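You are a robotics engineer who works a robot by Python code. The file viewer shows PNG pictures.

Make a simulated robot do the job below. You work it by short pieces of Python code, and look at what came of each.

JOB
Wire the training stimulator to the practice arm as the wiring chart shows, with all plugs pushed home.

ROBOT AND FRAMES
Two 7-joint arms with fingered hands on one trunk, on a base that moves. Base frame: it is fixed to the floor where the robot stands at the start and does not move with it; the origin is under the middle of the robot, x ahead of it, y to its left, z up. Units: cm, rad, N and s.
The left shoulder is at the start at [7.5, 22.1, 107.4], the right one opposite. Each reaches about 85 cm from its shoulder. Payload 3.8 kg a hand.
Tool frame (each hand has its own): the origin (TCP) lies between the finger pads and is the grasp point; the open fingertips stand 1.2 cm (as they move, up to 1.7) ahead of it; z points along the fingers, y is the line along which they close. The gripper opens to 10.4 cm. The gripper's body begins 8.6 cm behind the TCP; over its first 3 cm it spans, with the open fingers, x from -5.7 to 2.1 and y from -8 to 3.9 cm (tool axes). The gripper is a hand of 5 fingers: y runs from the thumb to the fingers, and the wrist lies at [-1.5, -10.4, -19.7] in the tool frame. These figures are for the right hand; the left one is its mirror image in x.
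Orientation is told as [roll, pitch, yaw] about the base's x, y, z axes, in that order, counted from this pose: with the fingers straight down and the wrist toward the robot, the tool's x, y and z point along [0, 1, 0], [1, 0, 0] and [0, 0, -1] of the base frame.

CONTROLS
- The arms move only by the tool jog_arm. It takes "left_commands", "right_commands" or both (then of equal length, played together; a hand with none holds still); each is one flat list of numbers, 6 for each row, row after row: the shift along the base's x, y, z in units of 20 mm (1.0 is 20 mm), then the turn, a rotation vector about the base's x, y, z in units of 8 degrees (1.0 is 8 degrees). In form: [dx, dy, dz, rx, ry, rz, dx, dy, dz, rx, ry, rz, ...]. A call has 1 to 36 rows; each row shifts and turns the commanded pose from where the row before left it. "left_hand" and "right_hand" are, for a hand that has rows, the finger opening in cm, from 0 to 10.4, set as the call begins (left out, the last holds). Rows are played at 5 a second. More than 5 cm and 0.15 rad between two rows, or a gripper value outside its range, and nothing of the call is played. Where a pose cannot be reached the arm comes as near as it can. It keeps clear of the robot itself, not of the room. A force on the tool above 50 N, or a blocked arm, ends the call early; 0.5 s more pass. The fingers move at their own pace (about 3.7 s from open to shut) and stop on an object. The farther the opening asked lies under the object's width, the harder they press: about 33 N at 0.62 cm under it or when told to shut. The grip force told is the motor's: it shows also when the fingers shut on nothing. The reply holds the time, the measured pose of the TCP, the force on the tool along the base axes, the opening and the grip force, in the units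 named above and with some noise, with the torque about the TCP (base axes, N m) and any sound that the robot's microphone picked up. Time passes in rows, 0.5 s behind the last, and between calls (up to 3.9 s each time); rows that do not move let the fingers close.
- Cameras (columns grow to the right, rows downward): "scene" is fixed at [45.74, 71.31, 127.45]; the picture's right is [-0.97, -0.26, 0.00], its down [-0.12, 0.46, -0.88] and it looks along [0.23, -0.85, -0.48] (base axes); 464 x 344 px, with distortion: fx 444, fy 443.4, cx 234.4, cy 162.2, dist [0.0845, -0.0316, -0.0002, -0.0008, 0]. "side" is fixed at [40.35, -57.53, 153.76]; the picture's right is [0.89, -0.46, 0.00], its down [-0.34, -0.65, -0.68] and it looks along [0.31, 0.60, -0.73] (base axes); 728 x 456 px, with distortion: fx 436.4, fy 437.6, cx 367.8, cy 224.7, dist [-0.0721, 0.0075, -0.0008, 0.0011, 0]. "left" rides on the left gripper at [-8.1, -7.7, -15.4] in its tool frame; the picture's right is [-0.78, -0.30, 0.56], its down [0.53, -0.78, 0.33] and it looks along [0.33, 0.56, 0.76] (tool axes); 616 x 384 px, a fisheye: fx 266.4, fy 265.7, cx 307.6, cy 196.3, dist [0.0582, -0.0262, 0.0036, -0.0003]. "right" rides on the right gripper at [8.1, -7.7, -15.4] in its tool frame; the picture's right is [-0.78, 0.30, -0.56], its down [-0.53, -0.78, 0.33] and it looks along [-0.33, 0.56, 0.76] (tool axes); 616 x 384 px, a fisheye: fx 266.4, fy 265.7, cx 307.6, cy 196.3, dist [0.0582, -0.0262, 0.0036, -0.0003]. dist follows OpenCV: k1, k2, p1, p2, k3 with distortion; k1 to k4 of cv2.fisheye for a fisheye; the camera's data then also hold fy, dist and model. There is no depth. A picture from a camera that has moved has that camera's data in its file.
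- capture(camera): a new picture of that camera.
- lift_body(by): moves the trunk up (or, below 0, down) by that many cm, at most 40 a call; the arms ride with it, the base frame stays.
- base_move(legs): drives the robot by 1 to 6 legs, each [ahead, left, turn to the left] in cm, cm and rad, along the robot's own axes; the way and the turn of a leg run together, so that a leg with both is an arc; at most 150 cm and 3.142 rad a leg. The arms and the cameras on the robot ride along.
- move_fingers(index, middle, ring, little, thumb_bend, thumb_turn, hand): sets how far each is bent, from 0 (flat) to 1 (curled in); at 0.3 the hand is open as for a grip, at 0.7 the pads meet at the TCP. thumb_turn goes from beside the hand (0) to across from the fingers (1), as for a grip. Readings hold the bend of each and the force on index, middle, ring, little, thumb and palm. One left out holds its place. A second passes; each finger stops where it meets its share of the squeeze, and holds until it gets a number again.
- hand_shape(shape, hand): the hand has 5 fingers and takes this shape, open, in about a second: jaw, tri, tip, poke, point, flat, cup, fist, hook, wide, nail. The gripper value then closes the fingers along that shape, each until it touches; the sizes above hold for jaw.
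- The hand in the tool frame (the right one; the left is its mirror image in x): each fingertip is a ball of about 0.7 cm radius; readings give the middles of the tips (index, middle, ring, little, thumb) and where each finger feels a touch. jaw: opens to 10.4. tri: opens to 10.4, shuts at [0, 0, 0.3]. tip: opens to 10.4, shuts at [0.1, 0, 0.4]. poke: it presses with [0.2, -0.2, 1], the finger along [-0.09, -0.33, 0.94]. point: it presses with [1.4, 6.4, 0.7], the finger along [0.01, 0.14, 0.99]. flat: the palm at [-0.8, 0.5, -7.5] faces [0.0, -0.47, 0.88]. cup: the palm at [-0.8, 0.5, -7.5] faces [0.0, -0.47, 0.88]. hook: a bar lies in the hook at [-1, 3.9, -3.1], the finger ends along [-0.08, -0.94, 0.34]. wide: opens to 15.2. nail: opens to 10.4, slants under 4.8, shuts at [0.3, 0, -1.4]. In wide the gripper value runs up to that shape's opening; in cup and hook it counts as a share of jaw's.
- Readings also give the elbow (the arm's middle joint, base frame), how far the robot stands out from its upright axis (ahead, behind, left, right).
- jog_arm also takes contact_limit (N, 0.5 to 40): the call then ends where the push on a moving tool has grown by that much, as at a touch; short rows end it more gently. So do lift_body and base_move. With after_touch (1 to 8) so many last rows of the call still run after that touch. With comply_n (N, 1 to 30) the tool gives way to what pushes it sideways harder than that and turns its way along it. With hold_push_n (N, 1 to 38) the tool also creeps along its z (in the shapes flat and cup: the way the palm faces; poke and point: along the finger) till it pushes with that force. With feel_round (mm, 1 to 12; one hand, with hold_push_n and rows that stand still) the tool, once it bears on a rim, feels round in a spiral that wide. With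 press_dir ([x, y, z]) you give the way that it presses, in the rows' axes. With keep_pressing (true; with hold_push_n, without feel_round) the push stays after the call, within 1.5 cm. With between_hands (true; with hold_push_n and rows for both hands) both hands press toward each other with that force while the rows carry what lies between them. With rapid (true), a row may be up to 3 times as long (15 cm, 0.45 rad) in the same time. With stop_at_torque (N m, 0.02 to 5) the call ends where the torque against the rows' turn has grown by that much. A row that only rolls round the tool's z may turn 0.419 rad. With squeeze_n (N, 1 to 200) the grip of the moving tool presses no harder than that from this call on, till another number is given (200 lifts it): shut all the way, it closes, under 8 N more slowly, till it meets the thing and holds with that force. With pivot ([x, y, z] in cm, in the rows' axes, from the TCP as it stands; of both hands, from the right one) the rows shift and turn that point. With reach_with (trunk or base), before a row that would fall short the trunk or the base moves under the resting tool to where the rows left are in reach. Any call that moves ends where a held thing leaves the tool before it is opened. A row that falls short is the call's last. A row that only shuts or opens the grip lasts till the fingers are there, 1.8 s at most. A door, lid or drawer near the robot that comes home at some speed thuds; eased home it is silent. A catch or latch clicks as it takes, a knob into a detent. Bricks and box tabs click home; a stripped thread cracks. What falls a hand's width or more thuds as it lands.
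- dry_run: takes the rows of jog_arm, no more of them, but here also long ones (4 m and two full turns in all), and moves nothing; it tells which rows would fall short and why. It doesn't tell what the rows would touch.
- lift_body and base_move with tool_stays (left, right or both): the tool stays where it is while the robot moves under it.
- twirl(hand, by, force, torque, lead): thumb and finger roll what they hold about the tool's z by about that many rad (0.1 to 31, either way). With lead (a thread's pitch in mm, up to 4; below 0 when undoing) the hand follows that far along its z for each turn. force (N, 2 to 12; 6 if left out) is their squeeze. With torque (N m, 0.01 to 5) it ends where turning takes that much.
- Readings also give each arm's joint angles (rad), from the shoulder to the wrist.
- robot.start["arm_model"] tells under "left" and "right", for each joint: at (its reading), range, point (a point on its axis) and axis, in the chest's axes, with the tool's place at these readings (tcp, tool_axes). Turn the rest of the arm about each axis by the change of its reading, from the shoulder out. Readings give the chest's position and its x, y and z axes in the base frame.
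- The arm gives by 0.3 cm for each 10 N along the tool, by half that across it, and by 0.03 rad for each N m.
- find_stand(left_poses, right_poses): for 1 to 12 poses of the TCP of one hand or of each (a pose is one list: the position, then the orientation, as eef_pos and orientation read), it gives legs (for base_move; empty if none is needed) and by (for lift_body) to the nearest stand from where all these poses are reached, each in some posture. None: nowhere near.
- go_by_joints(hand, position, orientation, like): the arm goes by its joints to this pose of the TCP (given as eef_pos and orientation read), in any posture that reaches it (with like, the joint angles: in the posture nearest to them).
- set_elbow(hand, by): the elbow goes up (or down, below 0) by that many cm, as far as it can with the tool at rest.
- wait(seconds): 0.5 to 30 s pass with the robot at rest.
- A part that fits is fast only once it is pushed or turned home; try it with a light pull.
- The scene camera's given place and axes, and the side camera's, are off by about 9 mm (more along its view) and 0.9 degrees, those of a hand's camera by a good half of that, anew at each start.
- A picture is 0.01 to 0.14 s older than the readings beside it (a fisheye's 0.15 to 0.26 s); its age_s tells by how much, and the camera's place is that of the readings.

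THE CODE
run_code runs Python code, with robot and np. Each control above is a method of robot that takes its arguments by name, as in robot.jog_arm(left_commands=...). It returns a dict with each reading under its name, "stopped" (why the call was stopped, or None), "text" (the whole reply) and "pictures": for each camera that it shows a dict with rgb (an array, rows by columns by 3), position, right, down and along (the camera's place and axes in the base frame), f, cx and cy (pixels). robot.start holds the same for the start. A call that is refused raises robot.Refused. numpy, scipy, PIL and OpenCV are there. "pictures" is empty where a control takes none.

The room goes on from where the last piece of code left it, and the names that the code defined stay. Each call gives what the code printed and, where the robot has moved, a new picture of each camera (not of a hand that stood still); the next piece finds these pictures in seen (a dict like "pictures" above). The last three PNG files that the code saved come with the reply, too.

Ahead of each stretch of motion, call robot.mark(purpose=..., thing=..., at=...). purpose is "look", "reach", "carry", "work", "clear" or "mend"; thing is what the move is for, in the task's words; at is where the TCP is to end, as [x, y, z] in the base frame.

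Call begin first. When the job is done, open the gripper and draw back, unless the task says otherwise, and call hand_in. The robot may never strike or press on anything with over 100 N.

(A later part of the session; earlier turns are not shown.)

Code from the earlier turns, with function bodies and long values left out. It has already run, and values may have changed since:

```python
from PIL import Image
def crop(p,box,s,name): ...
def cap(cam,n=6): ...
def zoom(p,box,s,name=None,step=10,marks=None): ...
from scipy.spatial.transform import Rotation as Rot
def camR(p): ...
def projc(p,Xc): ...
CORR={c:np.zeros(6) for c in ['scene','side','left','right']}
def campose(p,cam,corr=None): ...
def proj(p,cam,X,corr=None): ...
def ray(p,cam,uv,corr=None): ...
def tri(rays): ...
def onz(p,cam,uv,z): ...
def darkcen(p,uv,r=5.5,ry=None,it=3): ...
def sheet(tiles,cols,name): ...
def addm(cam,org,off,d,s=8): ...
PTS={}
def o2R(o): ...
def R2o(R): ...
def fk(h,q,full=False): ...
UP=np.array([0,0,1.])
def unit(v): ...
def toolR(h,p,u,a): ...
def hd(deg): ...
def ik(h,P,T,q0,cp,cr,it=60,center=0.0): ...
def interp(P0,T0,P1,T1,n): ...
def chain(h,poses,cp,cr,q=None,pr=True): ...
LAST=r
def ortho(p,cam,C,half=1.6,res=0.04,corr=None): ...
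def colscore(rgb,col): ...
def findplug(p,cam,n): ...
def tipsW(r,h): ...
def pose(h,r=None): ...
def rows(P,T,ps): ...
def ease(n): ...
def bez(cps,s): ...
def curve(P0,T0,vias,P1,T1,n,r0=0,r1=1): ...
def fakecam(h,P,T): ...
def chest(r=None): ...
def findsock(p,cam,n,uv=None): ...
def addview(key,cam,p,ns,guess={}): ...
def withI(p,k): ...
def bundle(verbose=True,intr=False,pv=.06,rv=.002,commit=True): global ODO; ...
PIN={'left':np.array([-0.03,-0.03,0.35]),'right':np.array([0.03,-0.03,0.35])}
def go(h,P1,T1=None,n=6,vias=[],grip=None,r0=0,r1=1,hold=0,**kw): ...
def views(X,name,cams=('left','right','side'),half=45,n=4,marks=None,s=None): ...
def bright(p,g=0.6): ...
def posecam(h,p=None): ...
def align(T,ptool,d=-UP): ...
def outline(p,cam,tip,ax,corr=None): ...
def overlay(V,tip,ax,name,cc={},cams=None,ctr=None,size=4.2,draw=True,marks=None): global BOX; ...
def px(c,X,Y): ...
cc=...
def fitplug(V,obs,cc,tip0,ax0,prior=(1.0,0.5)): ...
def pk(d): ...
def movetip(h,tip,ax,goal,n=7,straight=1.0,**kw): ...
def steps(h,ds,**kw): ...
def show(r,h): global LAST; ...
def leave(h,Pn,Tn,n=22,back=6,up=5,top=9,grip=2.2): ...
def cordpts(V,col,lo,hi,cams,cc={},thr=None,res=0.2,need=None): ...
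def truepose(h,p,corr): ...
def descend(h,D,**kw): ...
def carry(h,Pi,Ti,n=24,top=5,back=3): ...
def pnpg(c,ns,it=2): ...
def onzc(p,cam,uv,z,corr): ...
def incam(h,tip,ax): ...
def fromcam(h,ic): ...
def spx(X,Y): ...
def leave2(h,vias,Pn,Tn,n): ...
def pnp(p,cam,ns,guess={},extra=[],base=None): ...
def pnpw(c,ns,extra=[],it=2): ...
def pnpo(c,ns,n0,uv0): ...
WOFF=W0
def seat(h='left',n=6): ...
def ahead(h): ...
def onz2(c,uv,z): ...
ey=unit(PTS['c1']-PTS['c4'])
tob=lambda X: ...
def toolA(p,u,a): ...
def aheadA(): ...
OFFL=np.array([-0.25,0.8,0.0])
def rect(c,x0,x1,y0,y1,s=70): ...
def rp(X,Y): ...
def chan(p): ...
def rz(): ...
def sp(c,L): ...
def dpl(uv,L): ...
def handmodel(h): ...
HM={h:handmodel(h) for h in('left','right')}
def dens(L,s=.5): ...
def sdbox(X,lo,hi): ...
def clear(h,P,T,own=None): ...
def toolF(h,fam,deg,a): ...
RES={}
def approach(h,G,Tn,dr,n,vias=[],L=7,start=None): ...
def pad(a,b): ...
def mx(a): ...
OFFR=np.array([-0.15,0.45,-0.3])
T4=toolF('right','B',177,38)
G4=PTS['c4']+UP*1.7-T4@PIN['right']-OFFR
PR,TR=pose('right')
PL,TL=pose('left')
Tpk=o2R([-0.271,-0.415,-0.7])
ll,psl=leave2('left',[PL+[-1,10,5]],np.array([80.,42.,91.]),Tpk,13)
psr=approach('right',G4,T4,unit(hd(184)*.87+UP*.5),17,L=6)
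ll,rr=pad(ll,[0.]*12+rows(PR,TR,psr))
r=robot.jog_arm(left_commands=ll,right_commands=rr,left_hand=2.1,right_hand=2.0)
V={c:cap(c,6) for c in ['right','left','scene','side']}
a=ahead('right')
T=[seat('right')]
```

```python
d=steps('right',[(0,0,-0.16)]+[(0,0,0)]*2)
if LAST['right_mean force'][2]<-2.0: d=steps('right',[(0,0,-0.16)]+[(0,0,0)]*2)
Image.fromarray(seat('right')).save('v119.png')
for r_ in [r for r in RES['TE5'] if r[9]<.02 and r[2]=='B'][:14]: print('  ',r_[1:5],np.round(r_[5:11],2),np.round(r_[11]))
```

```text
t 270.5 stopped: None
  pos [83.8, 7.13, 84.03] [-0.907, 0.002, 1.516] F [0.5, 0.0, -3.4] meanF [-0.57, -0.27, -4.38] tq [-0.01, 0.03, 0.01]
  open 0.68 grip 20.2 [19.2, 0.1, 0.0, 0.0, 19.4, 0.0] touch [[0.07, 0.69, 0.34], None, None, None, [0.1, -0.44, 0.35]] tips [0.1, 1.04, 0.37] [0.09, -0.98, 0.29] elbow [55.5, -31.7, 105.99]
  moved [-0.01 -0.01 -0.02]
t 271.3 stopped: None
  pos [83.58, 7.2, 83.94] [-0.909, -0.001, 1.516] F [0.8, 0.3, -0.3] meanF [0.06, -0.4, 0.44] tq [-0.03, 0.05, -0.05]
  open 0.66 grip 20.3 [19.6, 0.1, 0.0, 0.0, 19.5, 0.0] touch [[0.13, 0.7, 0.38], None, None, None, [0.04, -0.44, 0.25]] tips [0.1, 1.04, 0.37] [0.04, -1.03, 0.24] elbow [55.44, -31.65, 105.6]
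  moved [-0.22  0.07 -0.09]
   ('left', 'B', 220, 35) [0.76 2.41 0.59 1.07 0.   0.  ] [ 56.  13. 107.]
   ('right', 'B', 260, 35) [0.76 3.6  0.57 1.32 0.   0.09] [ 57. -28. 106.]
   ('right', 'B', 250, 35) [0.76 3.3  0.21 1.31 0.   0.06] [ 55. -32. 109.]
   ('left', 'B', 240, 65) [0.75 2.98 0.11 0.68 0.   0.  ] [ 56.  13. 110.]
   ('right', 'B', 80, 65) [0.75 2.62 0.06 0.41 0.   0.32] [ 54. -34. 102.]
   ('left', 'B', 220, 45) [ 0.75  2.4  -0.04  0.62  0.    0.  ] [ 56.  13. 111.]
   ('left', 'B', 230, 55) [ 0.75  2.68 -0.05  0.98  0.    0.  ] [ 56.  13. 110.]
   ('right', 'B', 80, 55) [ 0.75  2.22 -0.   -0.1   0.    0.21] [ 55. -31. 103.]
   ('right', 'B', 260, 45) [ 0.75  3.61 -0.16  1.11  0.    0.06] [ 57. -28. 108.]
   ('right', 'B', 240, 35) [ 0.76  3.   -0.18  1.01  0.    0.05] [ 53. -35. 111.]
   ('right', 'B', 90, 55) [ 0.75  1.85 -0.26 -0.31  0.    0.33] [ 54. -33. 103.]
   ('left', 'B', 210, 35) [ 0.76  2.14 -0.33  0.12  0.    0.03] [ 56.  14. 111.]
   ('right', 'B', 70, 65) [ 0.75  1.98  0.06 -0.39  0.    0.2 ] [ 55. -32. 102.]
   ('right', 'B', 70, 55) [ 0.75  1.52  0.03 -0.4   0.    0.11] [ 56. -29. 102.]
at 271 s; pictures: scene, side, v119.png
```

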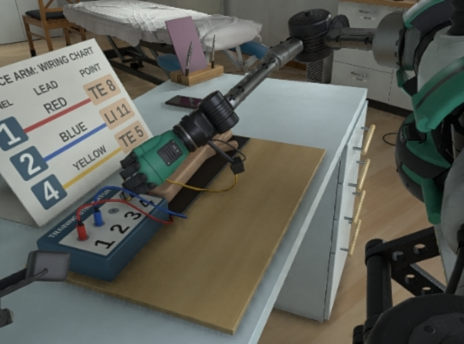

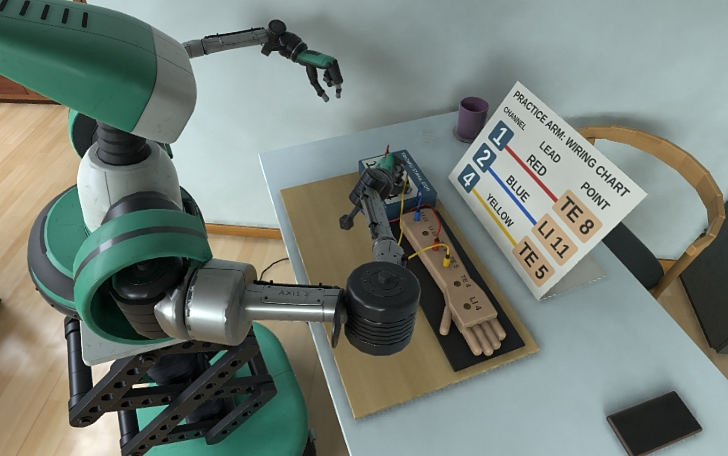

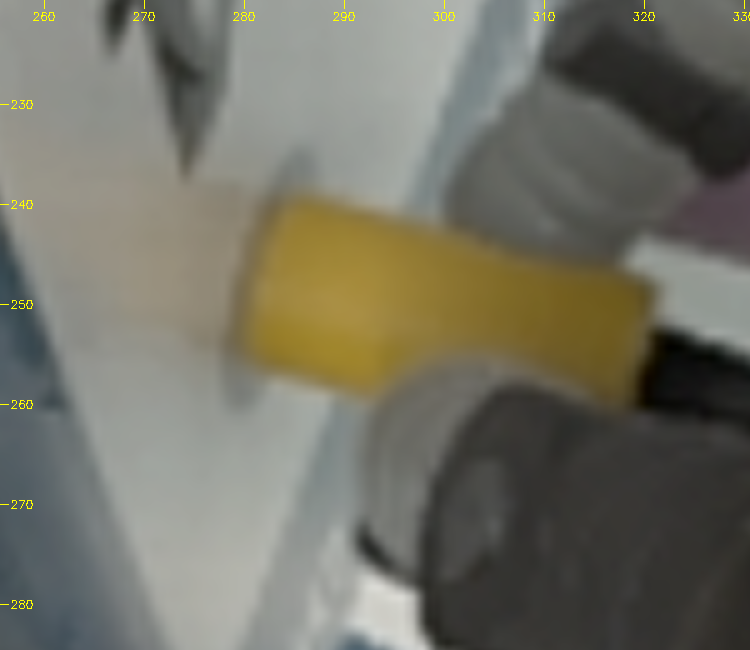

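```python
def path(P0,T0,cps,Tn,n,d0=5,d1=5):
    ss=np.linspace(0,1,400); cps=[P0]+list(cps); pp=np.array([bez(cps,s) for s in ss])
    Lc=np.concatenate([[0],np.cumsum(np.linalg.norm(np.diff(pp,axis=0),axis=1))]); tot=Lc[-1]; Lc/=tot
    w=np.minimum(1,np.minimum((np.arange(n)+1)/5,(n-np.arange(n))/6.0)); sv=np.cumsum(w)/w.sum()
    rv=Rot.from_matrix(Tn@T0.T).as_rotvec(); print('len',tot,'turn',np.degrees(np.linalg.norm(rv)))
    return [(bez(cps,np.interp(s,Lc,ss)),Rot.from_rotvec(rv*np.clip((s*tot-d0)/(tot-d0-d1),0,1)).as_matrix()@T0) for s in sv]
OFF5=np.array([-0.15,0.55,-0.15])
T5=toolF('right','A',265,48); G5=PTS['TE5']+UP*1.7-T5@PIN['right']-OFF5; d5=unit(hd(265)*.75+UP*.66)
PR,TR=pose('right'); d4=unit(hd(184)*.87+UP*.5)
PRE5=G5+d5*2.2
psr=[(PR,TR)]*3+path(PR,TR,[PR+d4*6,PR+d4*16,np.array([70,-4,103.]),np.array([77,-22,101.]),G5+d5*12,PRE5],T5,30,5,3)
for P_,T_ in psr[2:]: c_=clear('right',P_+OFFR,T_,'c4' if P_[1]>0 else 'TE5'); print(np.round(P_,1),np.round(c_[:3],1),np.round(c_[3],1))
rr=rows(PR,TR,psr); print(mx(rr)); print(robot.dry_run(right_commands=rr)['text'])
```

```text
len 49.429416298228276 turn 123.37861738852736
[83.6  7.2 83.9] [ 0.8  3.5 -0.7] [80.2  3.4 85.8]
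[83.2  7.2 84.1] [ 1.   3.6 -0.7] [80.2  3.4 85.8]
[82.6  7.1 84.5] [ 1.4  3.9 -0.4] [80.2  3.4 85.8]
[81.6  7.  85.1] [ 2.   4.2 -0.5] [78.2 11.6 86.2]
[80.3  6.8 86. ] [2.9 5.  0.1] [77.8 11.5 86. ]
[78.8  6.4 87.1] [4.  5.8 1.1] [80.7  4.  86.5]
[77.5  5.7 88.4] [5.2 6.6 2.5] [80.4  3.7 86.2]
[76.3  4.9 89.6] [6.6 7.6 4.1] [80.2  3.4 85.8]
[75.3  3.8 90.9] [8.1 8.6 5.5] [81.1  4.5 87.1]
[74.5  2.5 92.1] [9.5 9.7 6.7] [81.1  4.5 87.1]
[74.   1.1 93.3] [11.  10.7  7.9] [80.9  4.2 86.8]
[73.6 -0.5 94.3] [12.4 11.6  9.2] [80.9  4.2 86.8]
[73.4 -2.3 95.2] [13.2 12.3  9.4] [71.8 -9.2 85.5]
[73.4 -4.1 95.9] [13.9 12.9  9.2] [71.8 -9.2 85.5]
[73.6 -5.9 96.5] [14.3 13.4  9.1] [71.8 -9.2 85.5]
[73.8 -7.8 96.9] [14.6 13.3  9.2] [72.1 -9.6 85.5]
[74.2 -9.7 97.1] [14.7 13.2  9.2] [ 73.2 -11.1  85.6]
[ 74.6 -11.6  97.1] [14.6 12.8  9. ] [ 76.2 -13.5  86.5]
[ 75.2 -13.4  96.9] [14.3 12.5  8.5] [ 77.  -13.8  86.8]
[ 75.8 -15.2  96.4] [13.8 12.2  8. ] [ 77.8 -14.1  87.1]
[ 76.5 -16.9  95.7] [13.1 11.9  7.5] [ 77.8 -14.1  87.1]
[ 77.2 -18.4  94.7] [12.1 11.6  7.1] [ 78.7 -14.4  87. ]
[ 77.9 -19.6  93.4] [10.9 11.2  6.4] [ 79.9 -15.   86.7]
[ 78.7 -20.4  91.8] [ 9.4 10.6  5.6] [ 79.9 -15.   86.7]
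[ 79.3 -20.6  90. ] [7.7 9.8 4.7] [ 79.9 -15.   86.7]
[ 79.8 -20.3  88.2] [6.  8.7 4. ] [ 79.9 -15.   86.7]
[ 80.1 -19.7  86.7] [4.6 7.7 3.2] [ 80.  -15.   86.2]
[ 80.3 -19.   85.7] [3.6 6.8 2.5] [ 80.1 -15.1  85.2]
[ 80.4 -18.3  84.9] [2.8 6.1 1.9] [ 80.3 -15.2  84.3]
[ 80.4 -17.9  84.5] [2.4 5.6 1.5] [ 80.3 -15.2  84.3]
[ 80.5 -17.6  84.3] [2.2 5.4 1.4] [ 80.3 -15.2  84.3]
(33, np.float64(1.94), np.float64(5.77))
every row is in reach
right fingertips at the last pose, as now bent (base frame): [[81.6, -17.3, 84.0], [79.9, -22.0, 88.1], [79.6, -23.7, 87.5], [79.4, -24.9, 87.0], [79.5, -17.2, 84.0]]
at 271 s; pictures: scene, side
```

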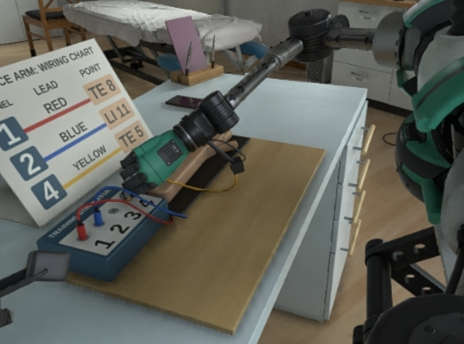

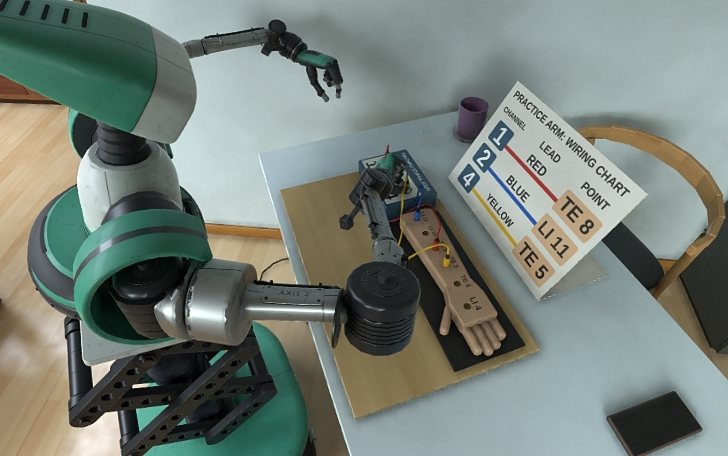

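```python
psr=[(PR,TR)]*3+path(PR,TR,[PR+d4*6,PR+d4*15,np.array([71,-4,99.]),np.array([77,-21,97.]),G5+d5*10,PRE5],T5,28,5,2)
print(np.round([clear('right',P_+OFFR,T_,'c4' if P_[1]>0 else 'TE5')[2] for P_,T_ in psr],1))
rr=rows(PR,TR,psr); print(mx(rr)); dr=robot.dry_run(right_commands=rr)['text']; print(dr)
if 'every row is in reach' in dr and mx(rr)[2]<8.5:
    robot.mark(purpose='reach',thing='yellow plug in TE 5 (to check it with a light pull)',at=[float(v) for v in G5])
    show(robot.jog_arm(right_commands=rr,right_hand=2.0),'right')
    V={c:cap(c,6) for c in ['right','left','scene','side']}
    for c in('left','right'): cc[c]=CORR[c]+np.concatenate([camR(V[c]).T@WOFF,np.zeros(3)])
    overlay(V,PTS['TE5'],-UP,'v120.png',cc,['right','left','scene','side'],draw=False,size=9,ctr=PTS['TE5']+UP*2+ey*2,marks=[PTS[k] for k in ['LI11','LI10','TE8','TE5','TE4','LI4']])
```

```text
len 44.573409894221555 turn 123.37861738852736
[-0.7 -0.7 -0.7 -0.7 -0.4 -0.4  0.   1.1  2.4  3.8  5.   6.   7.1  8.1  7.7  7.1  6.8  6.7  6.5  6.   5.5  5.1  4.7  4.2  3.8  3.5  3.1  2.4  1.9  1.5  1.4]
(31, np.float64(1.9), np.float64(6.23))
every row is in reach
right fingertips at the last pose, as now bent (base frame): [[81.7, -17.3, 84.0], [79.9, -22.0, 88.1], [79.6, -23.7, 87.5], [79.4, -24.9, 87.0], [79.6, -17.2, 84.0]]
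t 278.5 stopped: None
  pos [80.42, -17.59, 84.32] [0.737, 0.001, -0.086] F [0.7, -0.8, 0.3] meanF None tq [0.01, -0.03, -0.02]
  open 2.24 grip 0.0 [0.0, 0.1, 0.0, 0.0, 0.0, 0.1] touch None tips [-0.03, 1.7, 0.34] [-0.05, -1.8, 0.26] elbow [39.79, -44.78, 105.84]
at 279 s; pictures: scene, right, side, v120.png
```

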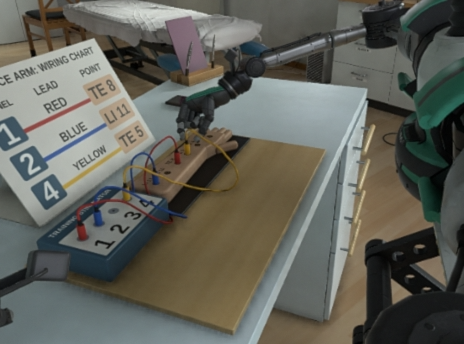

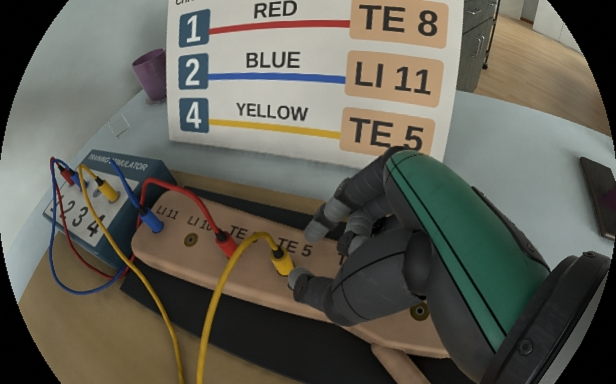

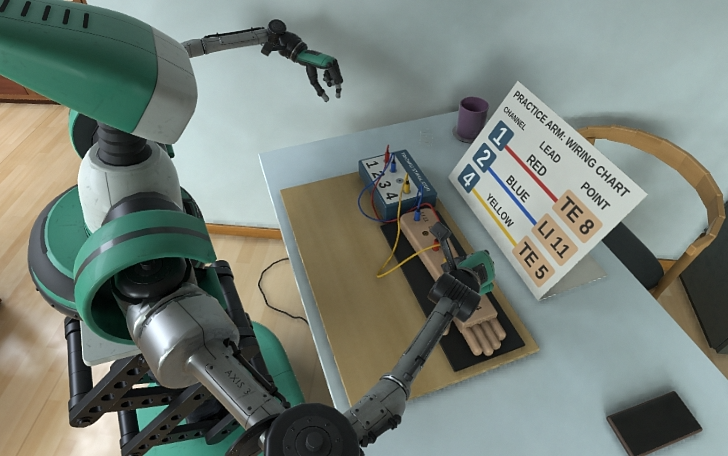

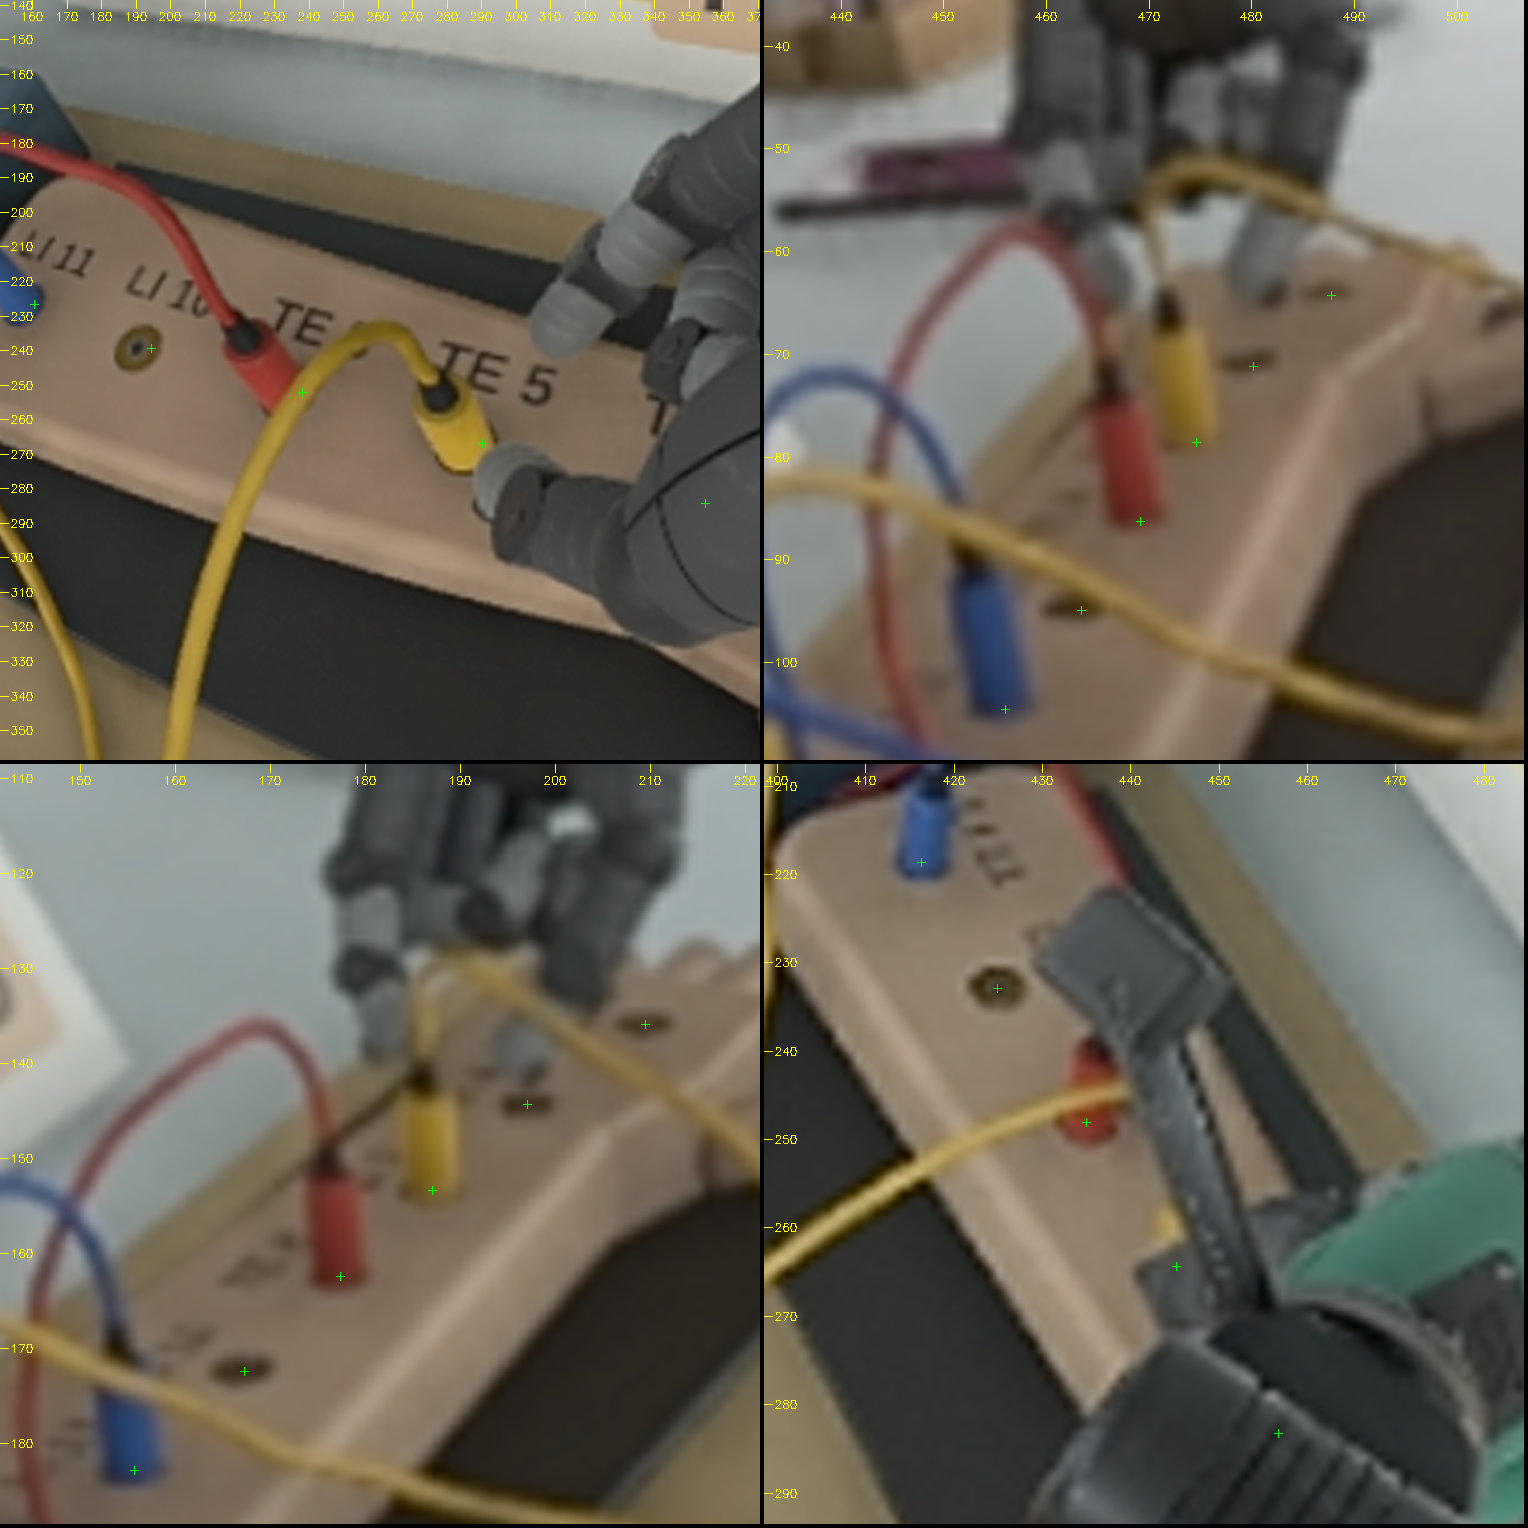

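```python
pnpo('right',['LI10','LI4'],'LI10',px('right',138,348))
Pt,Tt=truepose('right',V['right'],cc['right']); e=Pt+Tt@PIN['right']-PTS['TE5']; print(e,Pt-pose('right')[0])
overlay(V,PTS['TE5']-UP*1.3,-UP,'v121.png',cc,['right','scene'],size=6,ctr=PTS['TE5']+UP*2,marks=[Pt+Tt@np.array(LAST['right_fingertips'][i]) for i in (0,4)])
D=np.array([0,-0.05,1.7])-e; print(D)
if np.linalg.norm(D-[0.1,2.0,-1.5])<0.7:
    d=steps('right',[D*w for w in (.15,.25,.25,.2,.1,.05)])
    V={c:cap(c,6) for c in ['right','scene']}
    off=cc['right']; pnpg('right',['LI10','LI4'])
    Pt,Tt=truepose('right',V['right'],cc['right']); e=Pt+Tt@PIN['right']-PTS['TE5']; print(e,Pt-pose('right')[0])
    overlay(V,PTS['TE5']-UP*1.3,-UP,'v122.png',cc,['right','scene'],size=6,ctr=PTS['TE5']+UP*2,marks=[Pt+Tt@np.array(LAST['right_fingertips'][i]) for i in (0,4)])
```

```text
right shift world [-0.07   0.425 -0.009] [-0.172 -0.02  -0.208] post [[0.0, -0.0], [0.0, 0.0]]
right shift world [-0.07   0.425 -0.008] [-0.172 -0.02  -0.208] post [[0.0, -0.0], [0.0, 0.0]]
[-0.059 -1.864  3.347] [-0.024  0.298 -0.01 ]
[ 0.059  1.814 -1.647]
t 280.1 stopped: None
  pos [80.61, -15.7, 82.69] [0.737, -0.001, -0.086] F [0.3, 1.2, 0.5] meanF None tq [-0.02, -0.01, 0.0]
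  open 2.24 grip 0.1 [0.0, 0.0, 0.0, 0.1, 0.0, 0.1] touch None tips [-0.03, 1.7, 0.34] [-0.05, -1.8, 0.26] elbow [40.86, -44.3, 105.07]
  moved [ 0.19  1.89 -1.63]
right shift world [-0.459 -0.176  0.701] [-0.207  0.018 -0.915] post [[-0.0, -0.1], [0.1, 0.1]]
right shift world [-0.695 -0.601  1.362] [-0.399  0.011 -0.732] post [[-0.1, -0.1], [0.1, 0.1]]
[-0.604 -1.054  3.088] [-0.761 -0.781  1.363]
at 280 s; pictures: scene, right, side, v121.png, v122.png
```

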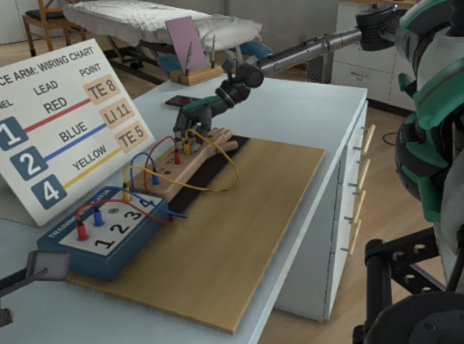

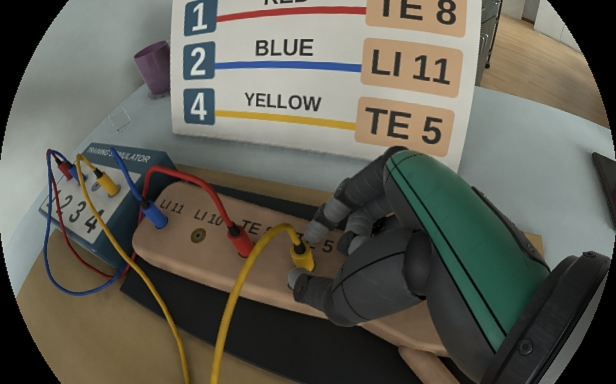

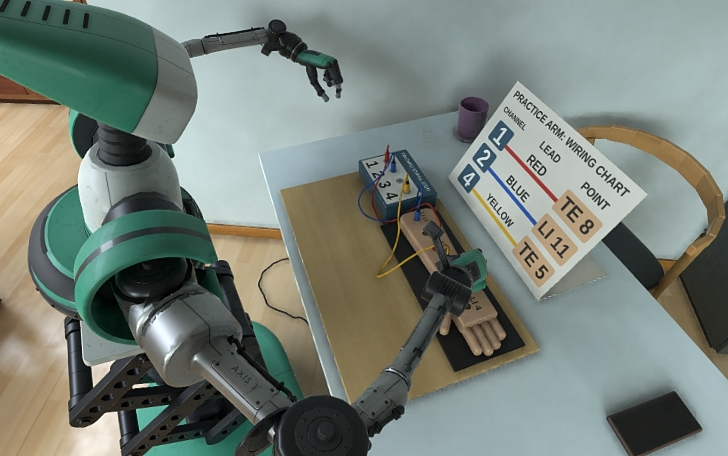

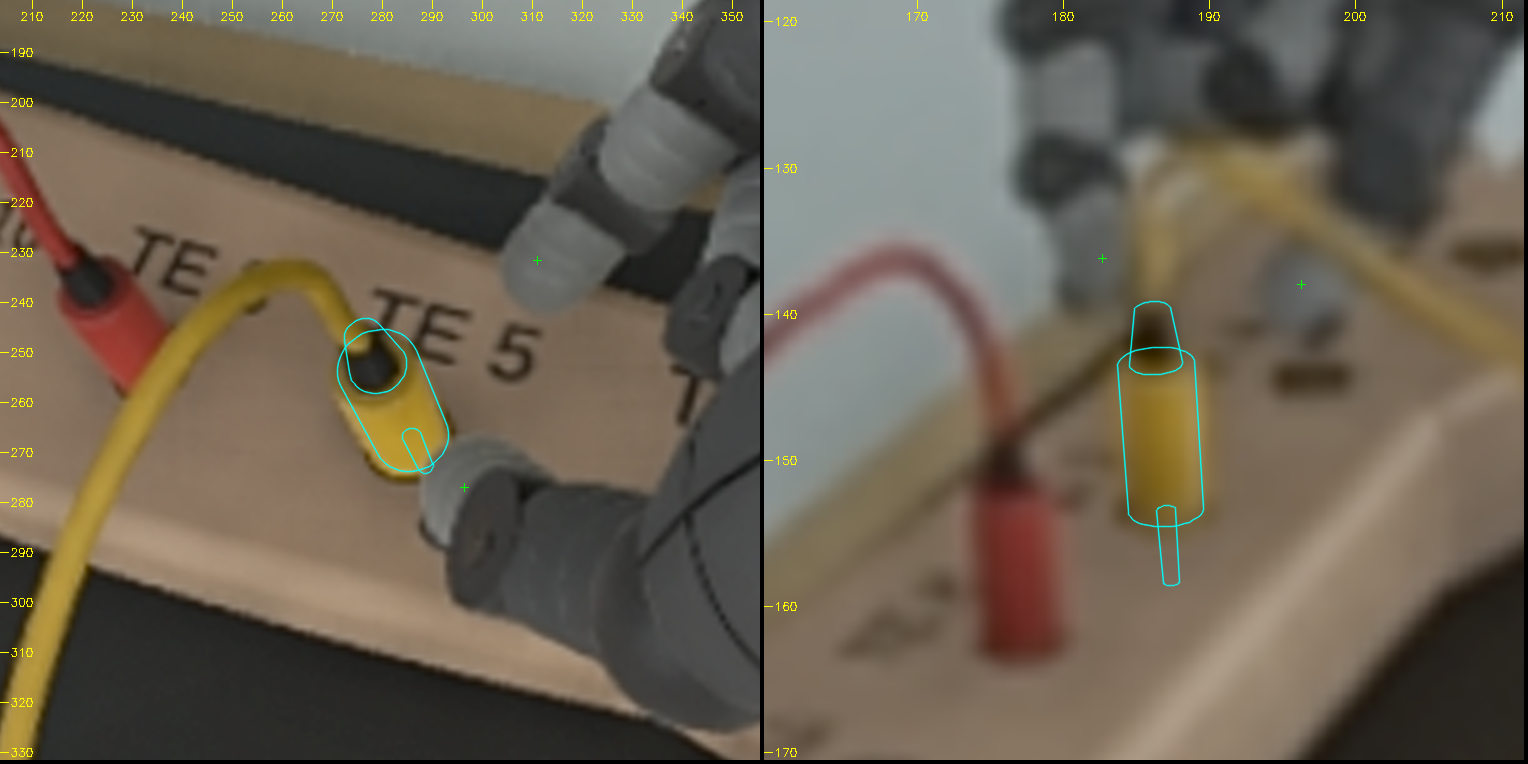

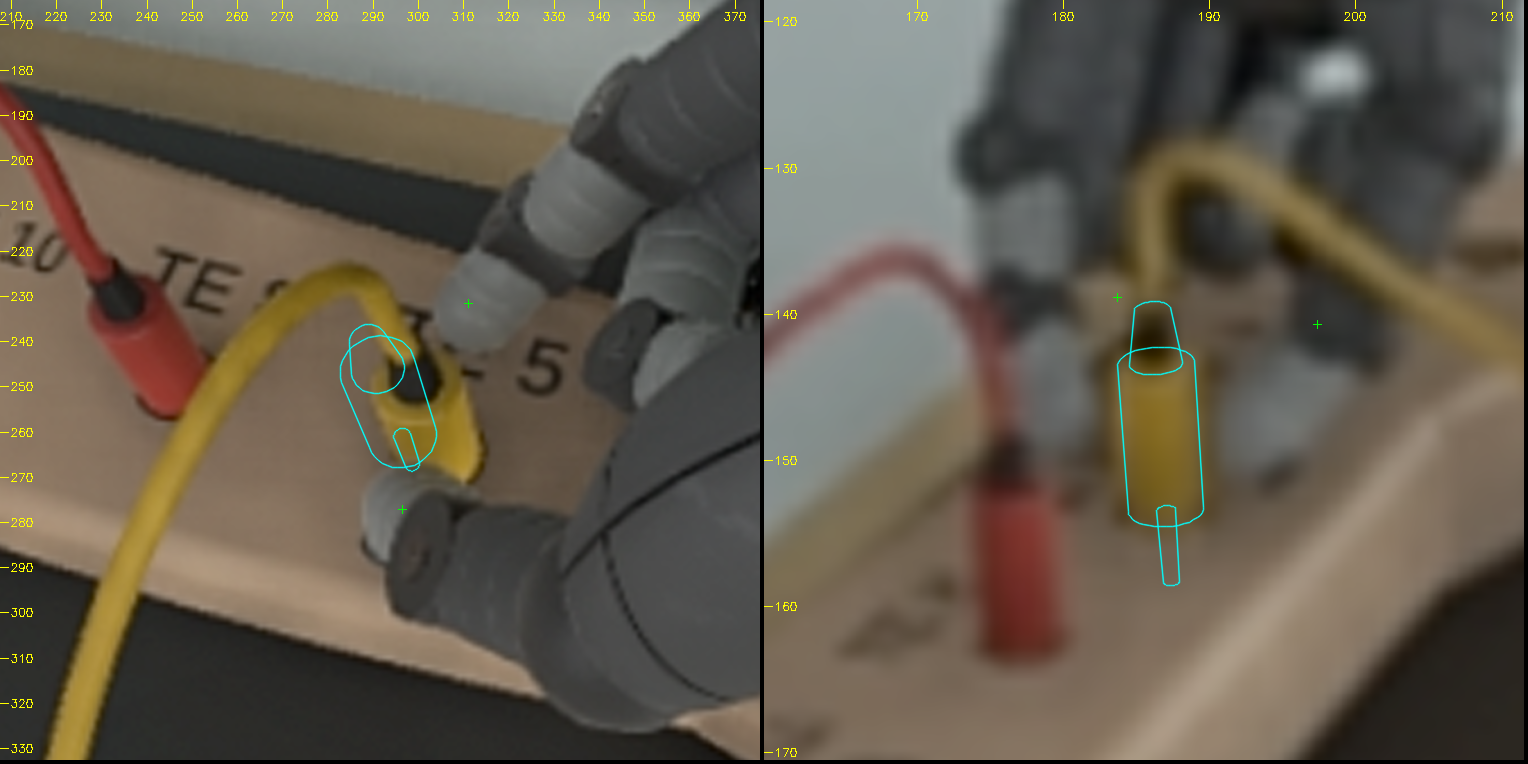

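```python
def aheadF(h,a):
    tc=LAST.get(h+'_touch'); tp=LAST[h+'_fingertips']
    if not tc or tc[0] is None or tc[4] is None: return None
    T_=pose(h)[1]; v=T_.T@unit(T_[:,2]*[1,1,0])
    return float(((np.array(tc[0])-tp[0])@v+(np.array(tc[4])-tp[4])@v)/2)
robot.mark(purpose='work',thing='yellow plug in TE 5 (light pull check)',at=[80.55,-15.62,82.85])
d=steps('right',[(-0.06,0.08,0)]+[(0,0,0)]*5,right_hand=0,squeeze_n=20); a=aheadF('right',48); print(a)
def sz(): return zoom(bright(cap('scene',6),.75),(168,128,206,168),14,None,5)
T=[sz()]
if a is not None and abs(a)<0.15:
    d=steps('right',[(0,0,0.07)]*2+[(0,0,0)]*4); print(aheadF('right',48)); T.append(sz())
sheet(T,2,'v123.png')
```

```text
t 281.8 stopped: None
  pos [80.49, -15.76, 82.56] [0.734, 0.0, -0.088] F [-1.0, -0.8, 0.0] meanF [0.02, -0.76, 0.0] tq [-0.02, 0.02, 0.01]
  open 0.8 grip 19.7 [15.7, 0.1, 0.1, 0.1, 16.4, 0.1] touch [[0.23, 0.42, 0.4], None, None, None, [0.07, -0.69, 0.25]] tips [0.15, 0.91, 0.43] [-0.05, -1.09, 0.17] elbow [40.86, -44.3, 105.07]
  moved [-0.12 -0.06 -0.13]
0.09099622169595036
t 283.1 stopped: None
  pos [80.5, -15.72, 82.6] [0.734, 0.0, -0.088] F [-1.0, -2.5, -2.4] meanF [-0.87, -2.01, -1.79] tq [0.0, 0.02, 0.04]
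  open 0.76 grip 20.3 [15.5, 0.0, 0.0, 0.1, 16.2, 0.1] touch [[0.19, 0.58, 0.51], None, None, None, [0.11, -0.68, 0.37]] tips [0.15, 0.91, 0.43] [-0.11, -1.06, 0.12] elbow [40.86, -44.3, 105.07]
  moved [0.01 0.04 0.04]
0.2070495493419186
at 283 s; pictures: scene, right, side, v123.png
```

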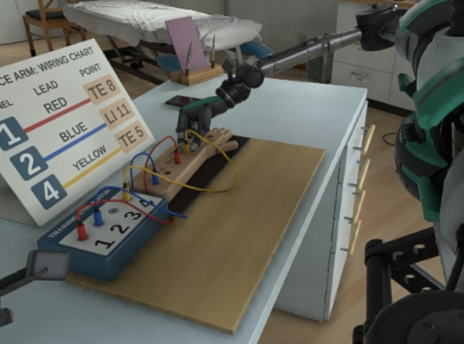

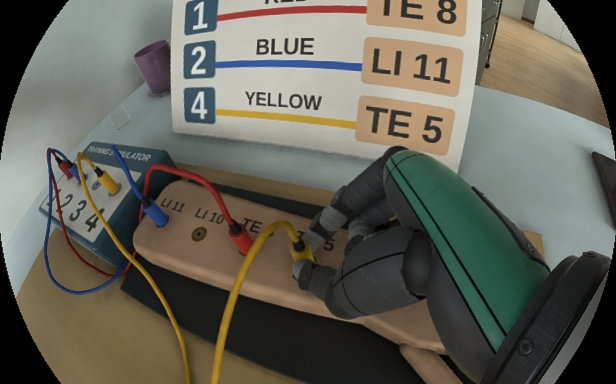

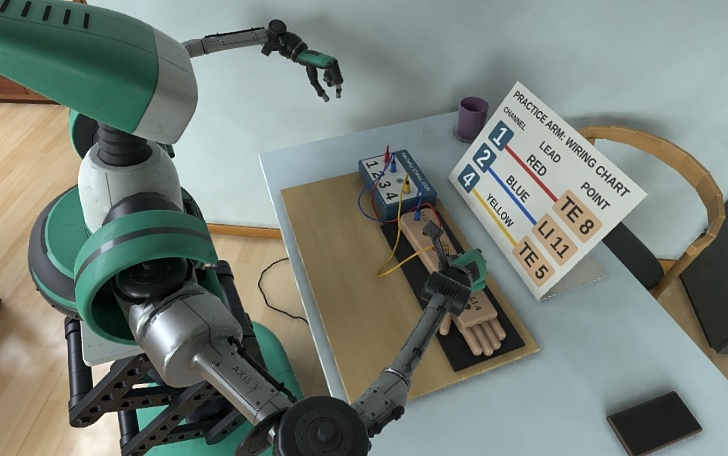

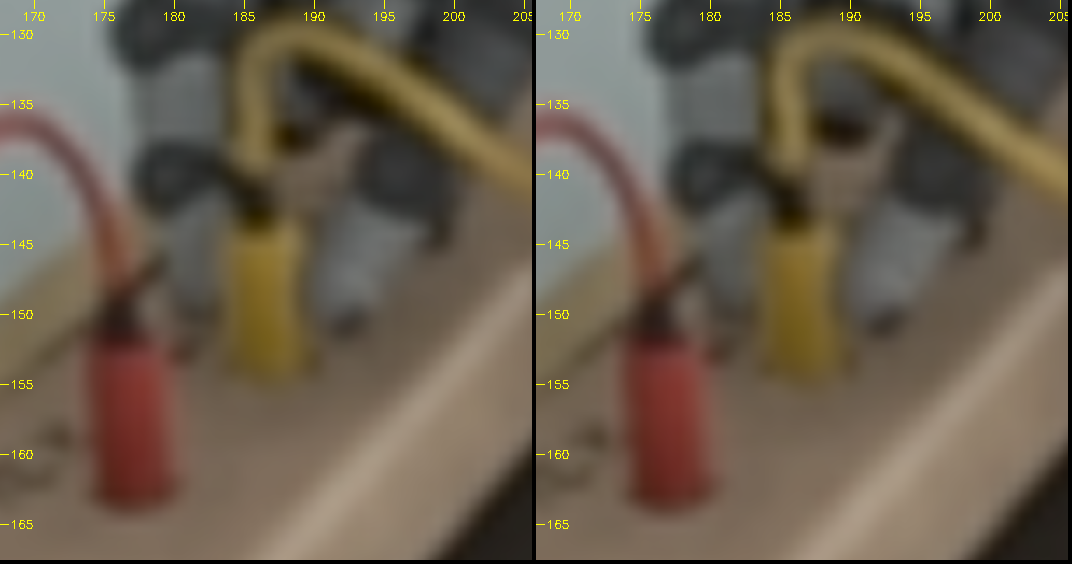

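```python
d=steps('right',[(0,0,0.1)]+[(0,0,0)]*3); print(aheadF('right',48)); T.append(sz())
sheet(T,3,'v124.png')
OFF8=np.array([-0.05,0.45,-0.2])
T8=toolF('left','B',143,38); G8=PTS['TE8']+UP*1.7-T8@PIN['left']-OFF8; d8=unit(hd(143)*.85+UP*.52); PRE8=G8+d8*2.2
PL,TL=pose('left')
psl=path(PL,TL,[np.array([72,20,97.]),G8+d8*20,G8+d8*9,PRE8],T8,28,0,6)
for P_,T_ in psl: c_=clear('left',P_+OFF8,T_,'TE8'); print(np.round(P_,1),np.round(c_[:3],1),np.round(c_[3],1))
ll=rows(PL,TL,psl); print(mx(ll))
```

```text
t 284.0 stopped: None
  pos [80.52, -15.79, 82.61] [0.734, 0.0, -0.086] F [-1.0, -1.5, -4.8] meanF [-1.58, -1.47, -4.25] tq [-0.01, 0.0, 0.03]
  open 0.73 grip 20.0 [14.6, 0.0, 0.0, 0.1, 16.3, 0.0] touch [[0.3, 0.47, 0.48], None, None, None, [0.08, -0.76, 0.35]] tips [0.15, 0.91, 0.43] [-0.11, -1.06, 0.12] elbow [40.86, -44.3, 105.07]
  moved [ 0.02 -0.07  0.01]
0.22000346338028803
len 57.21910060509294 turn 95.93938112818236
[79.9 41.4 91. ] [12.  20.4 20.4] [85.3 20.4 85.6]
[79.5 40.5 91.3] [12.2 19.7 19.7] [85.3 20.4 85.6]
[79.1 39.2 91.6] [12.5 18.7 18.7] [85.3 20.4 85.6]
[78.4 37.4 92. ] [12.9 17.4 17.3] [85.3 20.4 85.6]
[77.7 35.1 92.5] [13.3 16.  15.9] [85.3 20.4 85.6]
[76.9 32.8 92.9] [13.  14.8 14.6] [85.1 19.5 87.1]
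[76.2 30.5 93.2] [12.2 13.8 13.3] [84.6 19.1 87.3]
[75.5 28.2 93.4] [11.7 13.2 12.3] [84.6 19.1 87.3]
[74.8 25.9 93.6] [11.2 12.9 11.7] [84.6 19.1 87.3]
[74.2 23.5 93.8] [11.1 12.9 11.3] [83.7 17.7 87.1]
[73.6 21.1 93.8] [11.2 13.  10.9] [80.9 12.6 87.6]
[73.1 18.8 93.8] [11.2 13.1  9.9] [79.4 11.9 86.9]
[72.7 16.4 93.7] [11.2 13.   9. ] [77.4 11.4 85.8]
[72.3 14.  93.5] [11.  13.   8.3] [76.9 11.4 85.6]
[72.  11.6 93.2] [10.8 13.2  7.2] [76.5 11.3 85.3]
[71.8  9.2 92.9] [10.4 12.5  6.7] [75.7 11.1 84.9]
[71.8  6.8 92.4] [ 9.9 11.8  6.6] [75.3 11.1 84.7]
[71.9  4.4 91.8] [ 9.2 11.4  7. ] [74.4 10.9 84.4]
[72.1  2.1 91.1] [ 8.6 10.7  7.3] [74.4 10.9 84.4]
[72.6 -0.1 90.3] [8.4 9.1 6.6] [79.2  2.2 84.6]
[73.3 -2.3 89.4] [7.8 7.7 5.8] [78.8  1.6 84. ]
[74.2 -4.2 88.3] [6.5 6.4 3.8] [71.8 -9.2 85.5]
[75.4 -6.  87.1] [5.2 5.4 2. ] [71.8 -9.2 85.5]
[76.6 -7.3 86.1] [4.2 4.4 1. ] [71.8 -9.2 85.5]
[77.6 -8.3 85.3] [3.3 3.7 0.5] [72.1 -9.6 85.5]
[78.5 -8.9 84.7] [2.6 3.3 0.5] [ 72.6 -10.3  85.6]
[79.  -9.3 84.2] [2.2 3.  0.7] [ 72.6 -10.3  85.6]
[79.3 -9.5 84. ] [2.  2.9 0.8] [ 72.6 -10.3  85.6]
(28, np.float64(2.43), np.float64(4.56))
at 284 s; pictures: scene, side, v124.png
```

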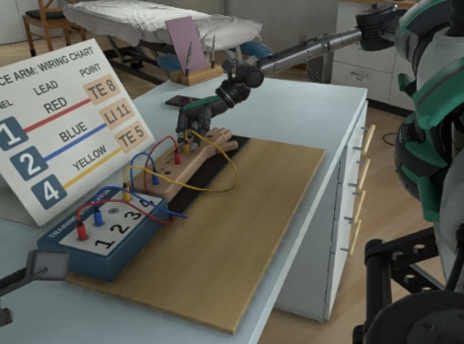

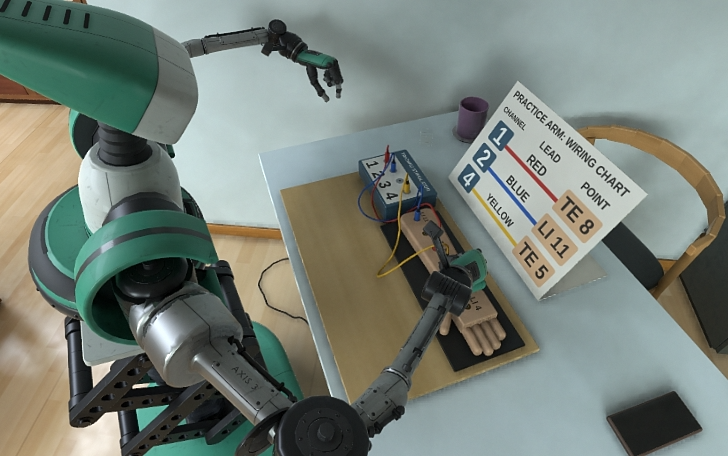

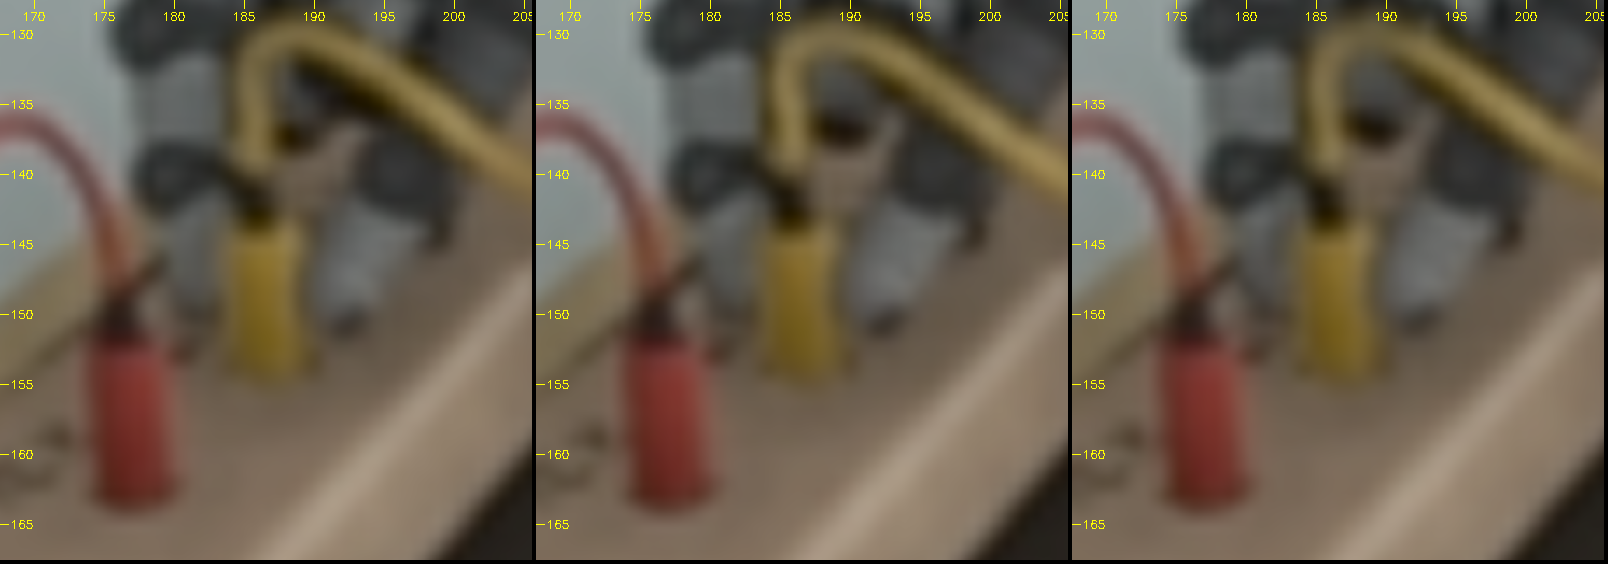

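```python
d=steps('right',[(0,0,-0.22)]+[(0,0,0)]*2)
PR,TR=pose('right'); PL,TL=pose('left')
psr=[(PR,TR)]*3+path(PR,TR,[PR+d5*6,PR+d5*12,np.array([73.,-30.,96.])],TR,16)
rr=rows(PR,TR,psr)
psl=path(PL,TL,[np.array([72,20,97.]),G8+d8*20,G8+d8*9,PRE8],T8,28,0,6); ll=rows(PL,TL,psl)
ll,rr=pad(ll,rr); print(mx(ll),mx(rr))
psr2=psr+[psr[-1]]*(len(psl)-len(psr))
print('hand-hand',min((np.linalg.norm((a[0]+HM['left'][:,:3]@a[1].T)[:,None]-(b[0]+HM['right'][:,:3]@b[1].T),axis=2)-HM['left'][:,3][:,None]-HM['right'][:,3]).min() for a,b in zip(psl,psr2)))
dr=robot.dry_run(left_commands=ll,right_commands=rr)['text']; print(dr)
if 'every row is in reach' in dr:
    robot.mark(purpose='reach',thing='red plug in TE 8 (to check it with a light pull)',at=[float(v) for v in G8])
    r=robot.jog_arm(left_commands=ll,right_commands=rr,right_hand=2.6); show(r,'right'); show(r,'left')
    V={c:cap(c,6) for c in ['left','right','scene','side']}
    for c in('left','right'): cc[c]=CORR[c]+np.concatenate([camR(V[c]).T@WOFF,np.zeros(3)])
    overlay(V,PTS['TE8'],-UP,'v125.png',cc,['left','right','scene','side'],draw=False,size=8,ctr=PTS['TE8']+UP*2,marks=[PTS[k] for k in ['LI11','LI10','TE8','TE5','TE4','LI4']])
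```

```text
t 284.7 stopped: None
  pos [80.53, -15.77, 82.57] [0.737, -0.002, -0.086] F [-2.2, -2.8, 0.1] meanF [-2.19, -2.89, -0.18] tq [-0.05, 0.03, 0.02]
  open 0.73 grip 19.4 [15.0, 0.0, 0.0, 0.1, 17.8, 0.0] touch [[0.19, 0.41, 0.46], None, None, None, [0.15, -0.66, 0.34]] tips [0.15, 0.91, 0.43] [-0.11, -1.06, 0.12] elbow [40.86, -44.3, 105.07]
  moved [ 0.01  0.02 -0.04]
len 21.47705545731043 turn 0.0
len 57.20235315730615 turn 95.86403929298824
(28, np.float64(2.43), np.float64(4.56)) (28, np.float64(1.87), np.float64(0.0))
hand-hand 18.60594311100592
every row is in reach
left fingertips at the last pose, as now bent (base frame): [[78.5, -11.1, 83.7], [77.1, -7.2, 87.6], [77.5, -7.2, 89.4], [77.8, -7.2, 90.7], [80.7, -8.1, 83.8]]
right fingertips at the last pose, as now bent (base frame): [[73.9, -29.6, 95.9], [72.4, -34.4, 99.9], [72.0, -36.1, 99.3], [71.7, -37.2, 98.8], [71.9, -29.7, 95.9]]
t 290.6 stopped: None
  pos [73.15, -29.92, 96.04] [0.735, -0.002, -0.086] F [-0.1, 0.0, -0.2] meanF None tq [0.01, 0.03, -0.03]
  open 2.73 grip 0.1 [0.1, 0.0, 0.0, 0.1, 0.1, 0.0] touch None tips [-0.02, 2.07, 0.41] [0.02, -2.16, 0.19] elbow [28.94, -46.38, 107.71]
t 290.6 stopped: None
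  pos [79.14, -9.37, 83.94] [0.905, -0.008, -2.218] F [0.5, 0.5, 0.2] meanF None tq [0.02, -0.04, 0.01]
  open 2.22 grip 0.0 [0.1, 0.0, 0.0, 0.0, 0.0, 0.0] touch None tips [0.01, 1.79, 0.43] [0.03, -1.81, 0.36] elbow [57.07, 35.94, 100.16]
at 291 s; pictures: scene, right, left, side, v125.png
```

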